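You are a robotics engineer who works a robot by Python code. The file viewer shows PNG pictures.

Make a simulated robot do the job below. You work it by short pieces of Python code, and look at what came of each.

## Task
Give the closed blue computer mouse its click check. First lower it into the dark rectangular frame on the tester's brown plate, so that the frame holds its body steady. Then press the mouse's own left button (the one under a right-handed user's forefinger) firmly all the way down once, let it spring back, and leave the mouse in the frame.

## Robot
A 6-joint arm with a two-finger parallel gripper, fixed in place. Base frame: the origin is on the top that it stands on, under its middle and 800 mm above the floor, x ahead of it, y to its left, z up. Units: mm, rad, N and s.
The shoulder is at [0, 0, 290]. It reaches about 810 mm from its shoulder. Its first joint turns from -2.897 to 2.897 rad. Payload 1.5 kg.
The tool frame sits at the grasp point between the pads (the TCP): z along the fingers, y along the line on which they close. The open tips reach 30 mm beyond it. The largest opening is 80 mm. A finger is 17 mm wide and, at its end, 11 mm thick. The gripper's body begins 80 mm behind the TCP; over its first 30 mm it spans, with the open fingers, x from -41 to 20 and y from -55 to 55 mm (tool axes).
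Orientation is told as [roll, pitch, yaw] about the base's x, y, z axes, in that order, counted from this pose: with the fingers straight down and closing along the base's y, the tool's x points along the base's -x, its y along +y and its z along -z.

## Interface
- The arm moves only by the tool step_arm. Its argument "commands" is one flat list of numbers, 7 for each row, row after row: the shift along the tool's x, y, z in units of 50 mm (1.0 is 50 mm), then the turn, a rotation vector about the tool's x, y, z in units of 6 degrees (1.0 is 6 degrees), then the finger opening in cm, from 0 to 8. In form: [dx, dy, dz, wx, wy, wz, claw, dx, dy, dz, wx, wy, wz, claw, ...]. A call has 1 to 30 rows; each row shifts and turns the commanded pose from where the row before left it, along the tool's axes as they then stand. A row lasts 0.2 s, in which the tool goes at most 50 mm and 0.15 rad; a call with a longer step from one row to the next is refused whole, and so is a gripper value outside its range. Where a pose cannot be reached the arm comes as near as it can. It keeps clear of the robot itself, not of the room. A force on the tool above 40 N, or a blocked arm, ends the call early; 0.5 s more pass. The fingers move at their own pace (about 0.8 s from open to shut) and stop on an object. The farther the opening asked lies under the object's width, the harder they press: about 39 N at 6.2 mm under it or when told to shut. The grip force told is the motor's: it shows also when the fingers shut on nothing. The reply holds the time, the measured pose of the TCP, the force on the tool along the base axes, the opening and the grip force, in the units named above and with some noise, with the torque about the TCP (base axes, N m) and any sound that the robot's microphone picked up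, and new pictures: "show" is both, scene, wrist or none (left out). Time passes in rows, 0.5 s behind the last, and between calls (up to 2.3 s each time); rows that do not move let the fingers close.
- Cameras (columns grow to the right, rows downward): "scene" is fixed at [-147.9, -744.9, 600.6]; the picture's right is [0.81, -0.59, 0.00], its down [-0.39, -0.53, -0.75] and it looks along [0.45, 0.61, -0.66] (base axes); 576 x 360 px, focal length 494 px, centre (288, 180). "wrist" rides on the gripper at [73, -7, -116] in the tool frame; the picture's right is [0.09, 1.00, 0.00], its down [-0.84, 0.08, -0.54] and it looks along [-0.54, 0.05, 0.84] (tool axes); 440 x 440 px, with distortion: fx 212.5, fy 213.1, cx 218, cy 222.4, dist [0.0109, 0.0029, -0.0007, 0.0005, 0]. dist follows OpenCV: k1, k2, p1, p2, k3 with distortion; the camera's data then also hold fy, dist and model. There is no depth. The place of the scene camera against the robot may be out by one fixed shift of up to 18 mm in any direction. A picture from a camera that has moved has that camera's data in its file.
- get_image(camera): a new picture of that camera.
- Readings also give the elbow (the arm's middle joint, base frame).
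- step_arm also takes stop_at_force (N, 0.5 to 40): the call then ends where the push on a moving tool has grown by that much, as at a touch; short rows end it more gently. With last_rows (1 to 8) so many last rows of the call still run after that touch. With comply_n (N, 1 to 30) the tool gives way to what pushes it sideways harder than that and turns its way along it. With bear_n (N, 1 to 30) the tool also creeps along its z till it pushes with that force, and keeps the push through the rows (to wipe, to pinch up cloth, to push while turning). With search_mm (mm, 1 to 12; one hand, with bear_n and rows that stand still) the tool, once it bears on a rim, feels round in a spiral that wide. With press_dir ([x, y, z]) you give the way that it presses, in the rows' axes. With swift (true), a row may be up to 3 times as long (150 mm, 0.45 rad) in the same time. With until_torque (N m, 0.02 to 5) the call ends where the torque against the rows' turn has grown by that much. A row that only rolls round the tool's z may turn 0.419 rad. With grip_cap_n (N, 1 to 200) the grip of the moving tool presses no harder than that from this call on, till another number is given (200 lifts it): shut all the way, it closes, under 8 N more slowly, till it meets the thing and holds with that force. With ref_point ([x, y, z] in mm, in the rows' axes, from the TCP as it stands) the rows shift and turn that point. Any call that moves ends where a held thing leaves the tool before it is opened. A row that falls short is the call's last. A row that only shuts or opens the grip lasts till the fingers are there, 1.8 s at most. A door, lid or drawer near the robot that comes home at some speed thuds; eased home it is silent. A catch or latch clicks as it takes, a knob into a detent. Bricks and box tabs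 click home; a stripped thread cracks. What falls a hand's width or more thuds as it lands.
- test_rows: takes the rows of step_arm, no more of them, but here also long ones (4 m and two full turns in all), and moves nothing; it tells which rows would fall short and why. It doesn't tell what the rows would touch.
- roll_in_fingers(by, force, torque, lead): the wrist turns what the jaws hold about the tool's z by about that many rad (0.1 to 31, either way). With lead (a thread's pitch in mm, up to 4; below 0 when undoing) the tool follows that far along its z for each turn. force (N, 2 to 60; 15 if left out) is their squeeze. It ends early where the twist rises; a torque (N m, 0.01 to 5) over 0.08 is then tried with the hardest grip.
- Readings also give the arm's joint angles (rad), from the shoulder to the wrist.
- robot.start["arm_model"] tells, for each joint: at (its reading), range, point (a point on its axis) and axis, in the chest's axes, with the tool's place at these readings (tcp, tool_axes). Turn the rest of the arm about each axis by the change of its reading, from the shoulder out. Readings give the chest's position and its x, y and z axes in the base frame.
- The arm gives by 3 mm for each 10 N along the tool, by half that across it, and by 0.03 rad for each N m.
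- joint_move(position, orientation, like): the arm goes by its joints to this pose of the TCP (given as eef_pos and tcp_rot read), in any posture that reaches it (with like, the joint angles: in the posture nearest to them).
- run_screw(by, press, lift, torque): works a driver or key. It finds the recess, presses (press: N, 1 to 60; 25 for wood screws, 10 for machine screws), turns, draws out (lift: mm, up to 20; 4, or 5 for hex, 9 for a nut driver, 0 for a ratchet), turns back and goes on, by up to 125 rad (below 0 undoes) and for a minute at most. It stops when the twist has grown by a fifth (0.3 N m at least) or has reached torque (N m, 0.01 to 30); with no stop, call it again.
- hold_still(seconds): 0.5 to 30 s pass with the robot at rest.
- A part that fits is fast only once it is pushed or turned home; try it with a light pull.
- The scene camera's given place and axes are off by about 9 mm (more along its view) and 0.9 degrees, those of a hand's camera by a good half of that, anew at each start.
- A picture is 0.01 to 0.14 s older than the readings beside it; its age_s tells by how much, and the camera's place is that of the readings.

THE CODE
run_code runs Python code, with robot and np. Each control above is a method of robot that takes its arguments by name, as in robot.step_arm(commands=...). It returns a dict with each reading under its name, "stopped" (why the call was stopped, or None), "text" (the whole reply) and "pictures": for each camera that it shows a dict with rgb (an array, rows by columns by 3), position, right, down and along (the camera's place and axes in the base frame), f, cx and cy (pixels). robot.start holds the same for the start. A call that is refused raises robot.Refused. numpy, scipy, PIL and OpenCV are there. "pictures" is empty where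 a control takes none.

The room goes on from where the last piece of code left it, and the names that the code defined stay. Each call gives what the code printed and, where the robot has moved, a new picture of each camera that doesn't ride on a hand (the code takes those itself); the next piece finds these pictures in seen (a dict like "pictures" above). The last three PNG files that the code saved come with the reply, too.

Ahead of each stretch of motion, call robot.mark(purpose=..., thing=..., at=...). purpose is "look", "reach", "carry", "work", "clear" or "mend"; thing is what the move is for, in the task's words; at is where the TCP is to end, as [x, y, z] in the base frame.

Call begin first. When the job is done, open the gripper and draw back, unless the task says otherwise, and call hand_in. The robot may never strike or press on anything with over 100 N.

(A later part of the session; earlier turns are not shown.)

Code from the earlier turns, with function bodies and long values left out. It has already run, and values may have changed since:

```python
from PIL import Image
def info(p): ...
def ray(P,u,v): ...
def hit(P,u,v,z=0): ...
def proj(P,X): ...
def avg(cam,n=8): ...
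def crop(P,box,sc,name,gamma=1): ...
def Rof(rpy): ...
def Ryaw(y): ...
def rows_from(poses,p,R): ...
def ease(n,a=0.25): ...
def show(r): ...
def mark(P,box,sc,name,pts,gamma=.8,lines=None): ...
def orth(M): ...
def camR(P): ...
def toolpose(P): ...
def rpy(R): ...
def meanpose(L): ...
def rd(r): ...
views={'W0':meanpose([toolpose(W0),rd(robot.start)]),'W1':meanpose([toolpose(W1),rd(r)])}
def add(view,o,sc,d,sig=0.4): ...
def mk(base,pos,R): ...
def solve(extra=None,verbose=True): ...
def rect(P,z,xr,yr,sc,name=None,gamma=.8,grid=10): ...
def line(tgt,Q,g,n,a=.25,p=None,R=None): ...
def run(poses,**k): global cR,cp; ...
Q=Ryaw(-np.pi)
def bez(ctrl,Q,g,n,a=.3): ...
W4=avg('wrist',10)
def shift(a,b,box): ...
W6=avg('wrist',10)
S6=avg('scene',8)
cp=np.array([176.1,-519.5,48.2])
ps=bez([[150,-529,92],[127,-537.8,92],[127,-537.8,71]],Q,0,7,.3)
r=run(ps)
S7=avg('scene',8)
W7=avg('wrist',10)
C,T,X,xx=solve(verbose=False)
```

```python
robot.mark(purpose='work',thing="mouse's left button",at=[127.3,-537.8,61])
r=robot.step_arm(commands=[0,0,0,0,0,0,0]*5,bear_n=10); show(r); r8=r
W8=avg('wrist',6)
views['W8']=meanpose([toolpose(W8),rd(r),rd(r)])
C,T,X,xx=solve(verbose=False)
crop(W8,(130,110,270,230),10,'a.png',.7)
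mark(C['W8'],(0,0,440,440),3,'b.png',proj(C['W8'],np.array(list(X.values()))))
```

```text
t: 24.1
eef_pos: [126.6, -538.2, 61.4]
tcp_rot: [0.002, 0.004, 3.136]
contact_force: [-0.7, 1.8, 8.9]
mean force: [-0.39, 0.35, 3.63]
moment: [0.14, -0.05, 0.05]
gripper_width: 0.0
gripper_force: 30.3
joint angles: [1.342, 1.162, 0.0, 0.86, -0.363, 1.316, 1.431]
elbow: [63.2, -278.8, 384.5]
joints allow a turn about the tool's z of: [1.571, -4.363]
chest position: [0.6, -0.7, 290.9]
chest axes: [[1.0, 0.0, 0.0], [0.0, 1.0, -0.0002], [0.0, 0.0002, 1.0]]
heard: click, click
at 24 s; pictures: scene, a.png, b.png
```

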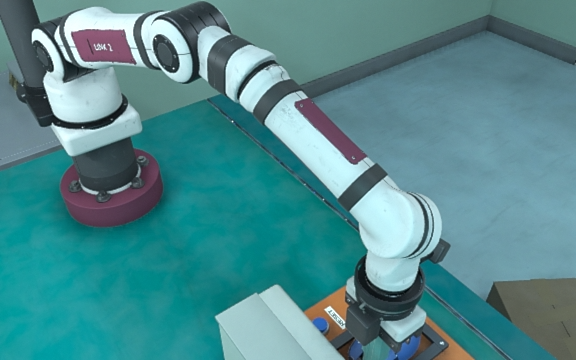

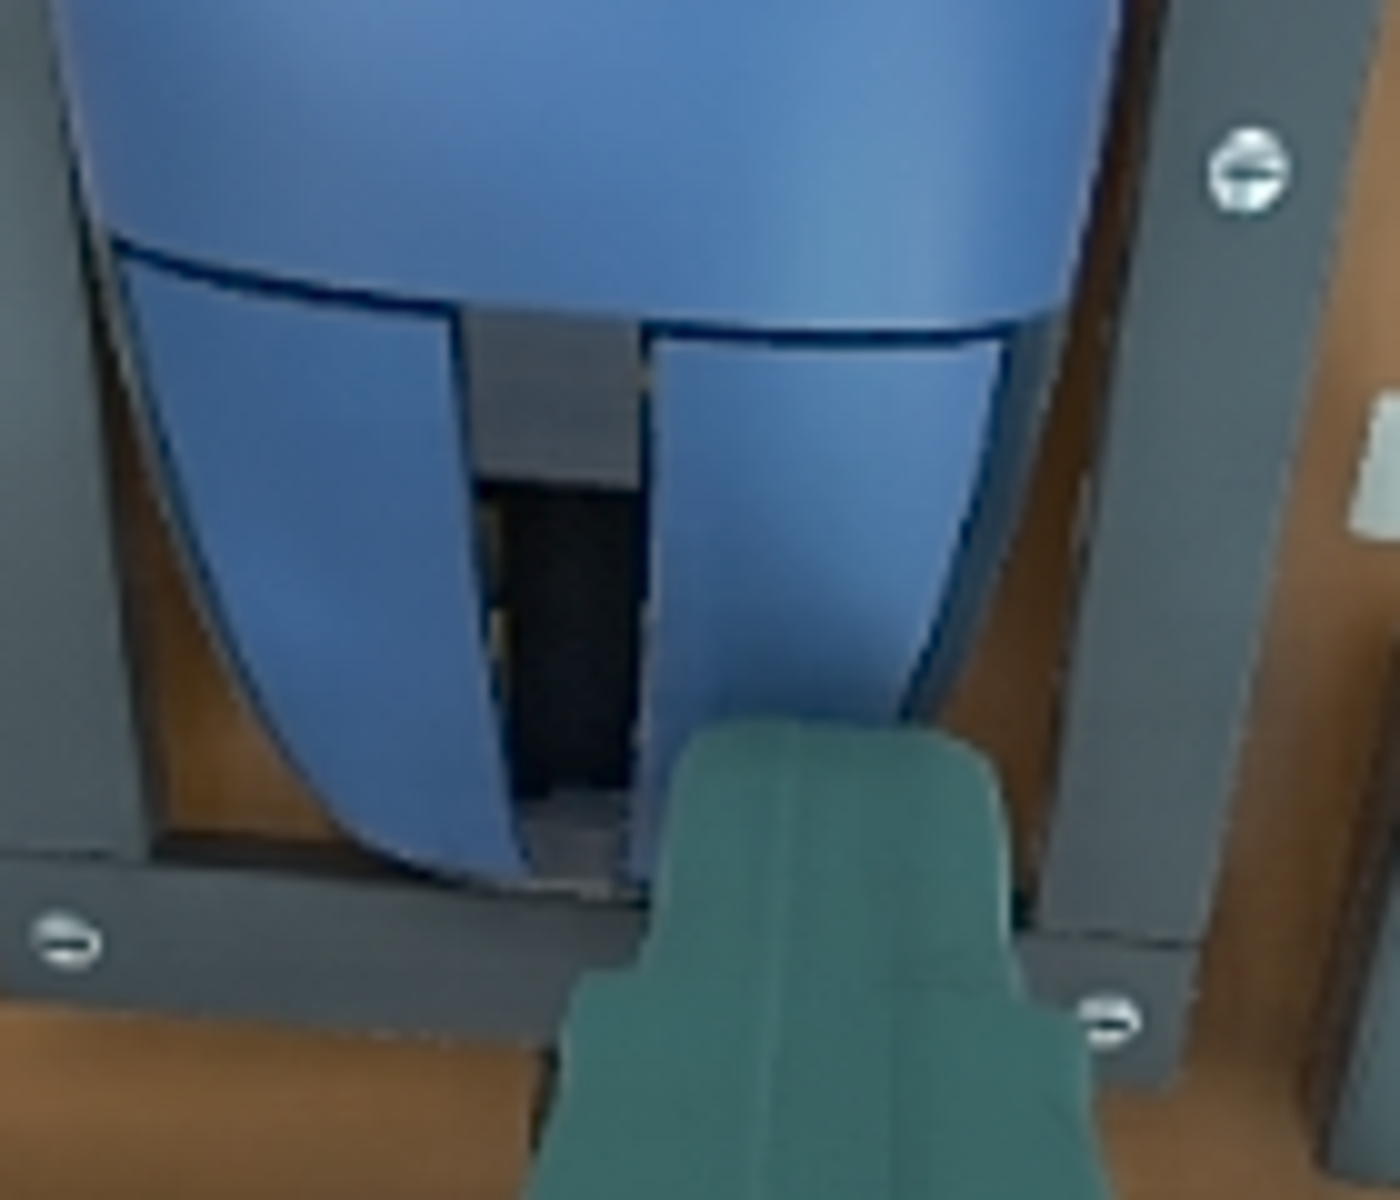

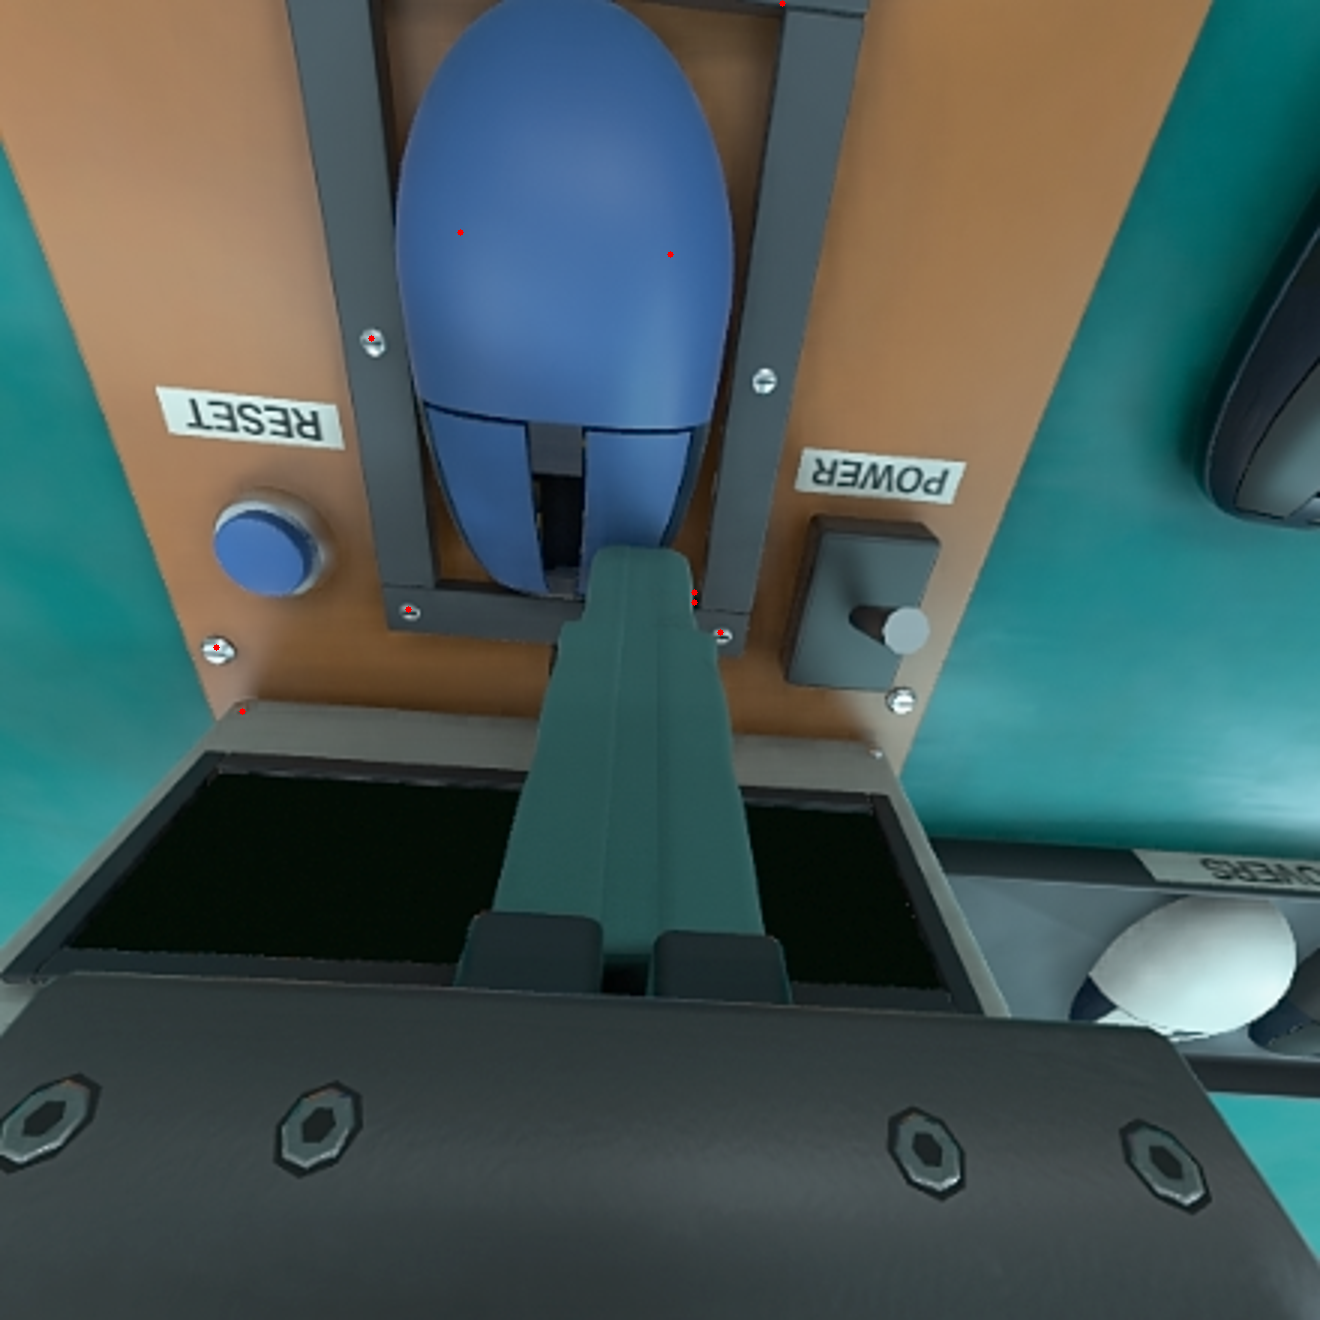

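```python
W8=avg('wrist',16)
add('W8',(0,0),3,dict(sM=(373,342),sC=(410,612),sD=(723,636),ps2=(218,650)),.4)
C,T,X,xx=solve(verbose=False); print(T['W8'][0])
a=rect(C['W7'],28,(108,170),(-556,-486),13,gamma=.6); b=rect(C['W8'],28,(108,170),(-556,-486),13,gamma=.6)
Image.fromarray(np.hstack([a,b])).save('a.png')
Image.fromarray(np.dstack([a[...,2],b[...,2],b[...,2]])).save('b.png')
crop(W8,(165,175,205,210),30,'c.png',.6)
```

```text
[ 126.653 -538.426   61.157]
at 24 s; pictures: a.png, b.png, c.png
```

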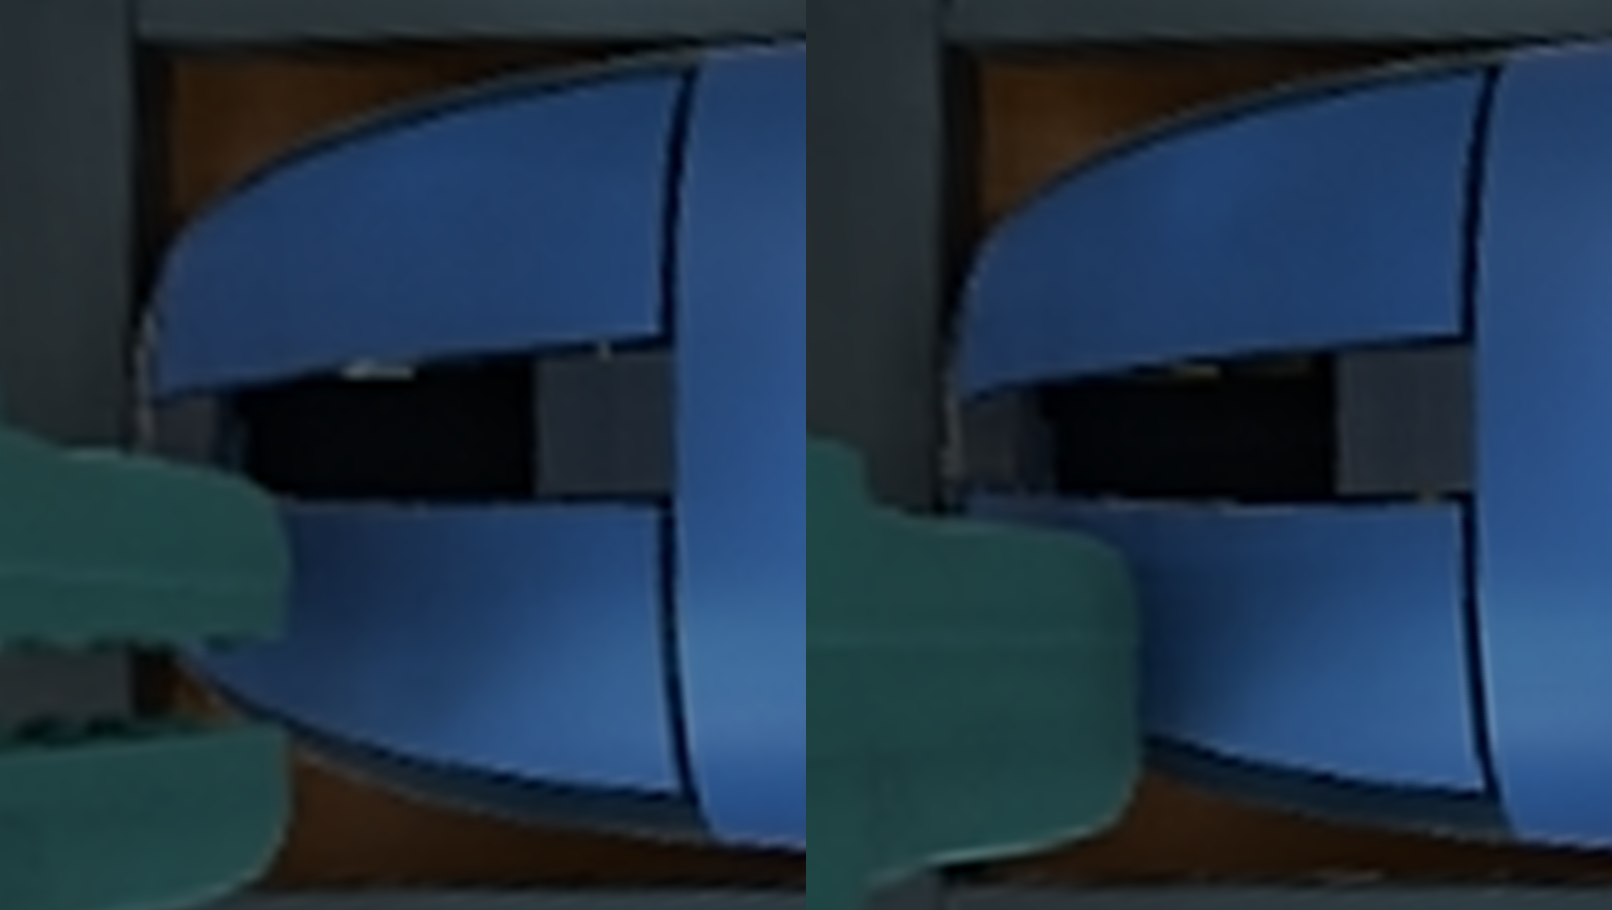

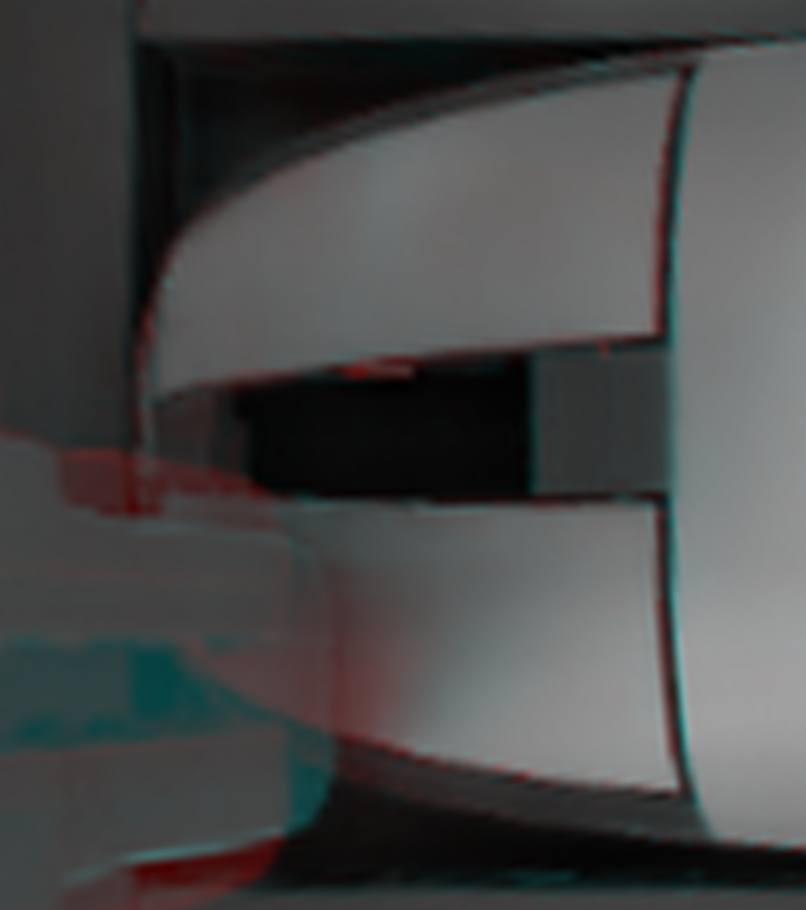

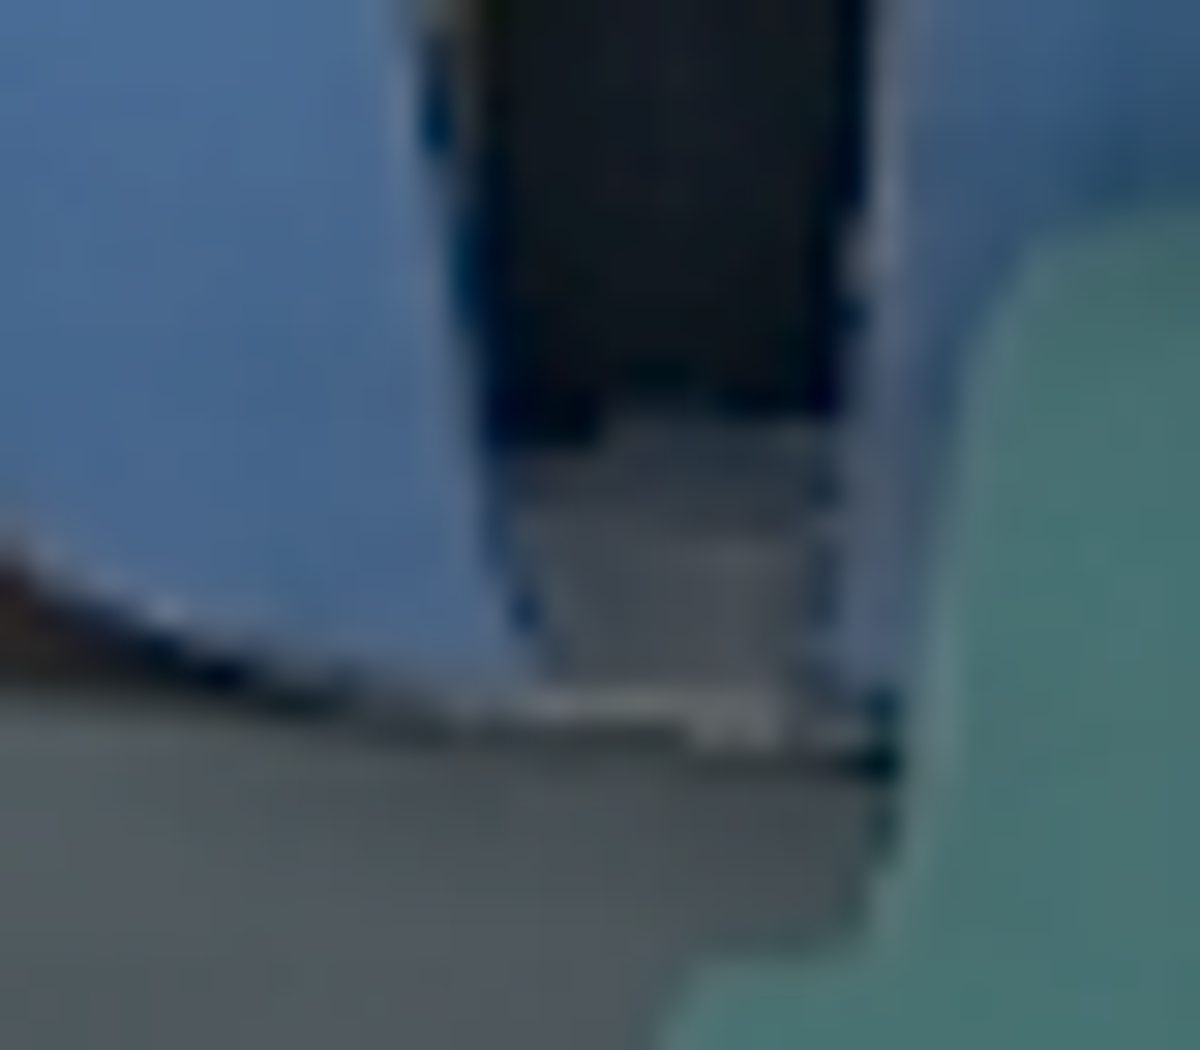

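```python
cp=np.array([127,-537.8,58.7]);cR=Q
robot.mark(purpose='clear',thing="mouse's left button",at=[170,-520,175])
r=run([(np.array([127,-537.8,z]),Q,0) for z in (64,74,82,86)]); r9=r
W9=avg('wrist',12)
views['W9']=meanpose([toolpose(W9),rd(r),rd(r)])
C,T,X,xx=solve(verbose=False)
a=rect(C['W9'],28,(108,170),(-556,-486),13); b=rect(C['W8'],28,(108,170),(-556,-486),13)
Image.fromarray((255*(np.hstack([a,b])/255.)**.6).astype(np.uint8)).save('a.png')
crop(W9,(0,0,440,440),3,'b.png',.8)
```

```text
t: 25.2
eef_pos: [127.1, -537.8, 85.7]
tcp_rot: [0.003, 0.003, 3.136]
contact_force: [0.2, 0.0, 0.8]
moment: [-0.02, 0.01, 0.01]
gripper_width: 0.0
gripper_force: 30.6
joint angles: [1.34, 1.119, 0.0, 0.864, -0.382, 1.365, 1.417]
elbow: [67.3, -278.8, 393.9]
joints allow a turn about the tool's z of: [1.571, -4.363]
chest position: [0.6, -0.7, 290.9]
chest axes: [[1.0, 0.0, 0.0], [0.0, 1.0, 0.0], [0.0, 0.0, 1.0]]
at 25 s; pictures: scene, a.png, b.png
```

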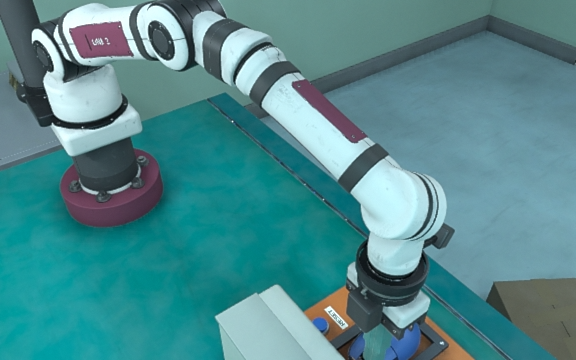

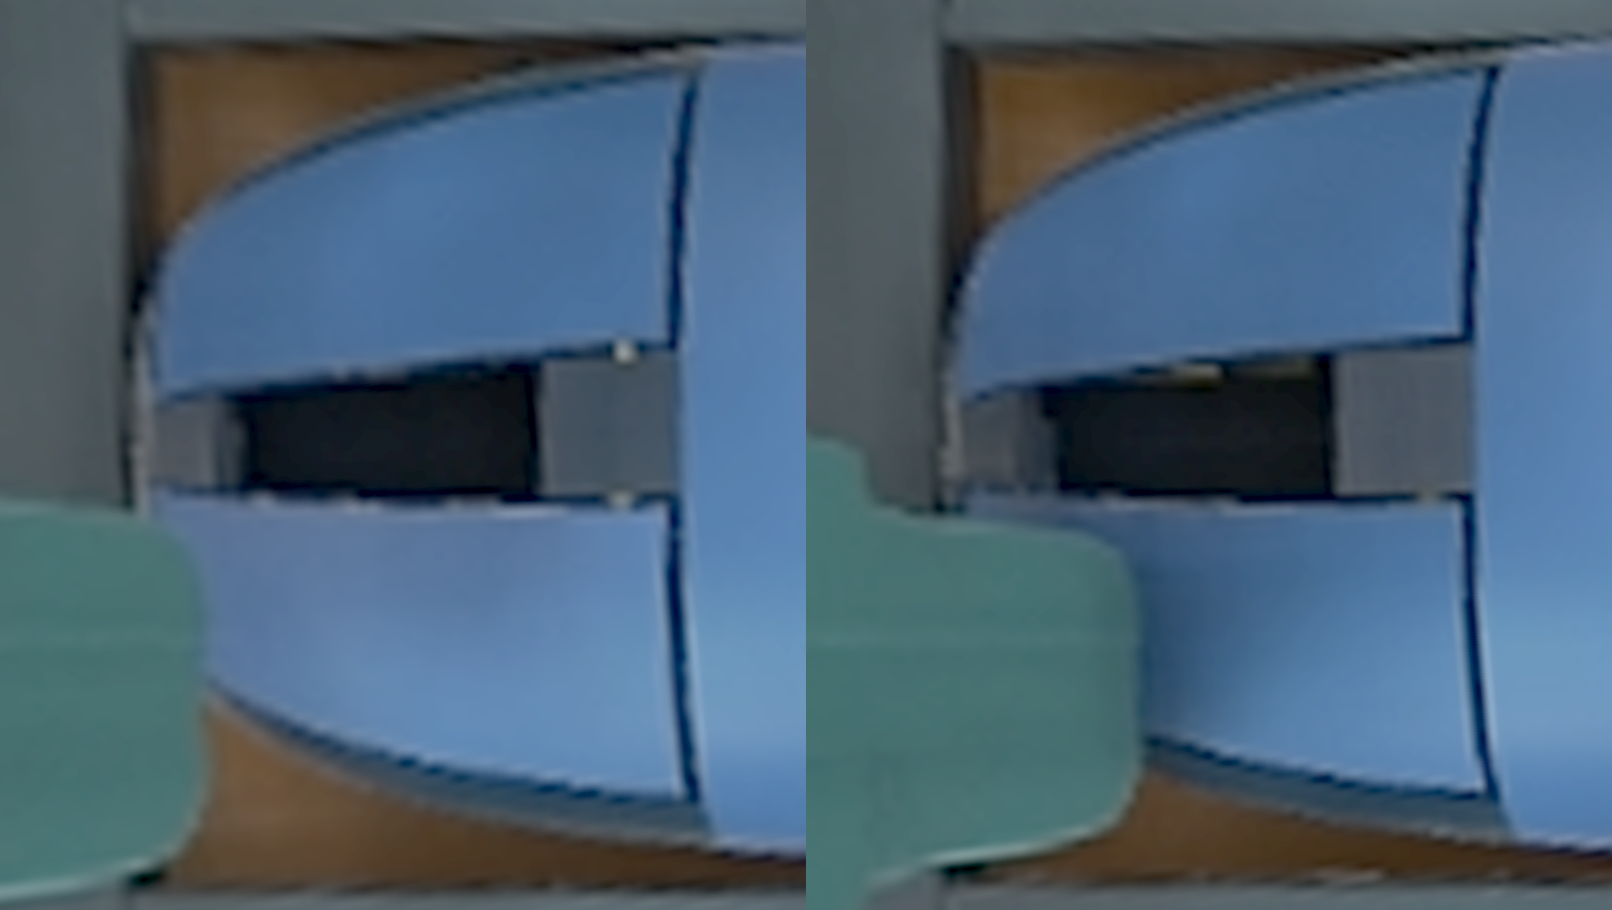

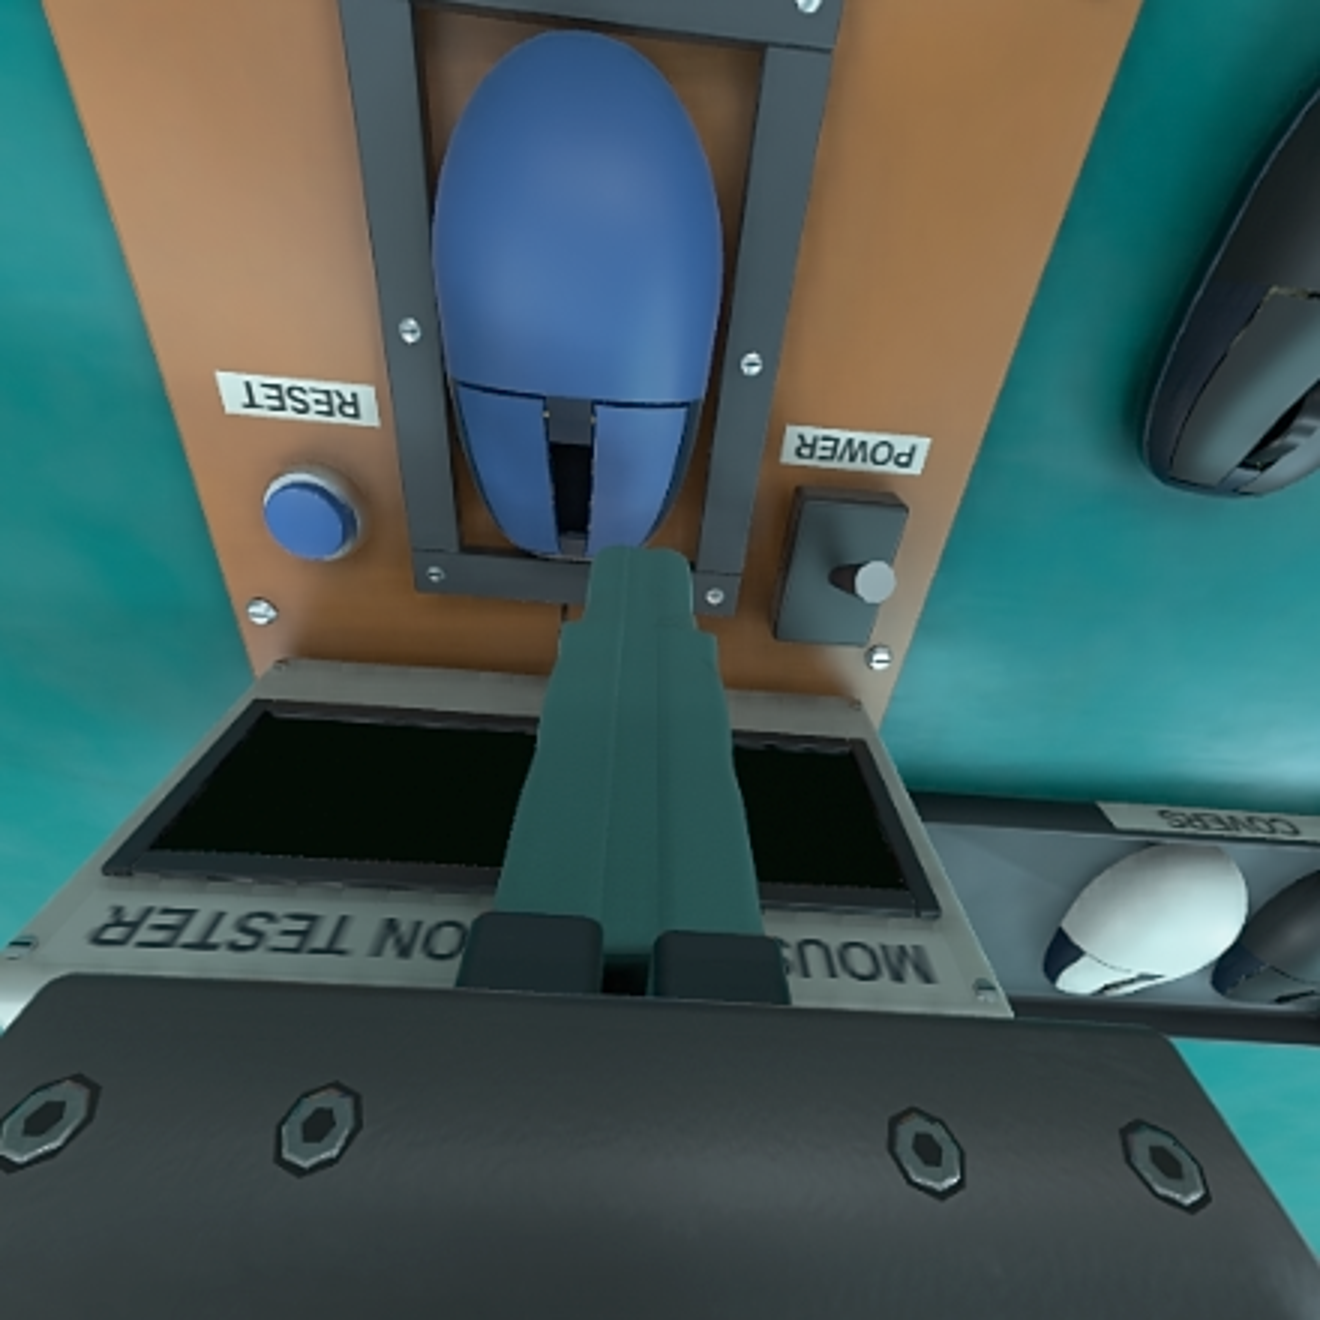

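```python
robot.mark(purpose='clear',thing="blue computer mouse",at=[170,-515,175])
r=run(line([170,-515,175],Q,8,7,.3),grip_cap_n=200)
W10=avg('wrist',6); S10=avg('scene',6)
crop(W10,(0,0,440,440),3,'b.png',.8); crop(S10,(290,255,490,360),8,'c.png')
```

```text
t: 26.9
eef_pos: [171.4, -514.6, 174.3]
tcp_rot: [0.002, -0.004, 3.139]
contact_force: [0.2, -0.7, 0.0]
moment: [0.03, 0.01, -0.01]
gripper_width: 80.0
gripper_force: 0.0
joint angles: [1.25, 0.96, 0.0, 0.853, -0.473, 1.583, 1.428]
elbow: [83.3, -248.5, 437.3]
joints allow a turn about the tool's z of: [1.571, -4.363]
chest position: [0.6, -0.7, 290.9]
chest axes: [[1.0, 0.0, 0.0], [0.0, 1.0, 0.0], [0.0, 0.0, 1.0]]
at 27 s; pictures: scene, b.png, c.png
```

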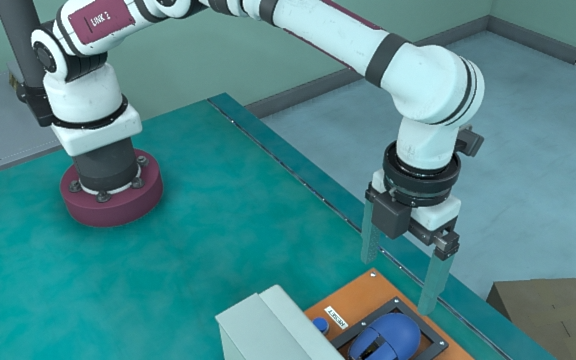

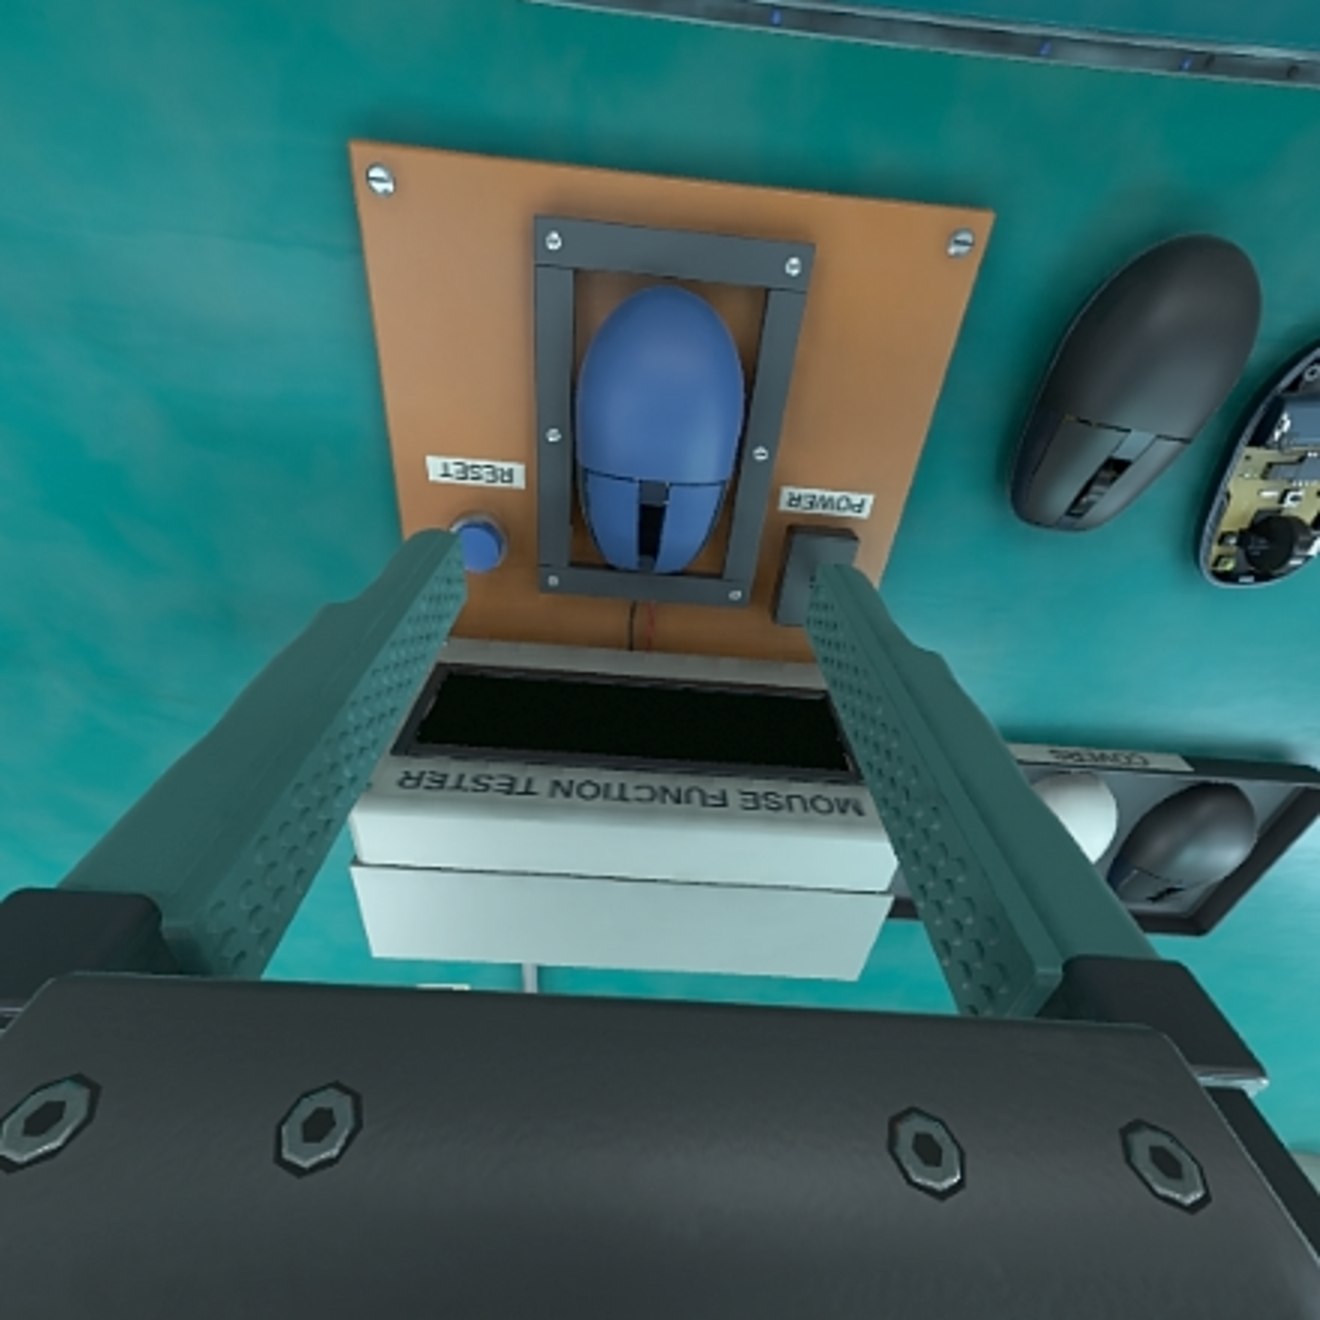

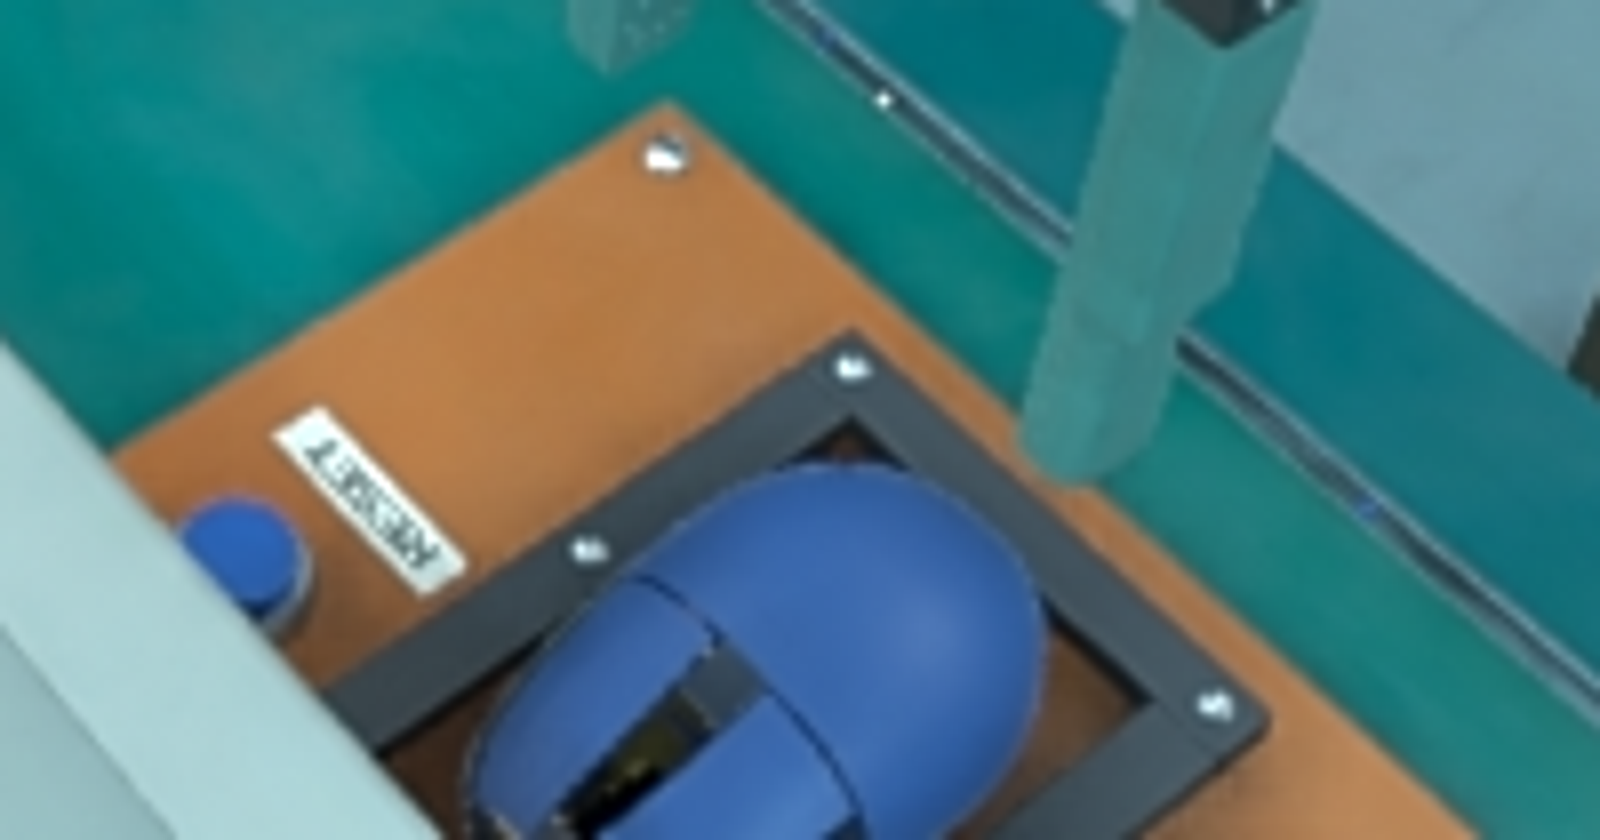

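Request:
hand_in()

```text
Handed in.
```

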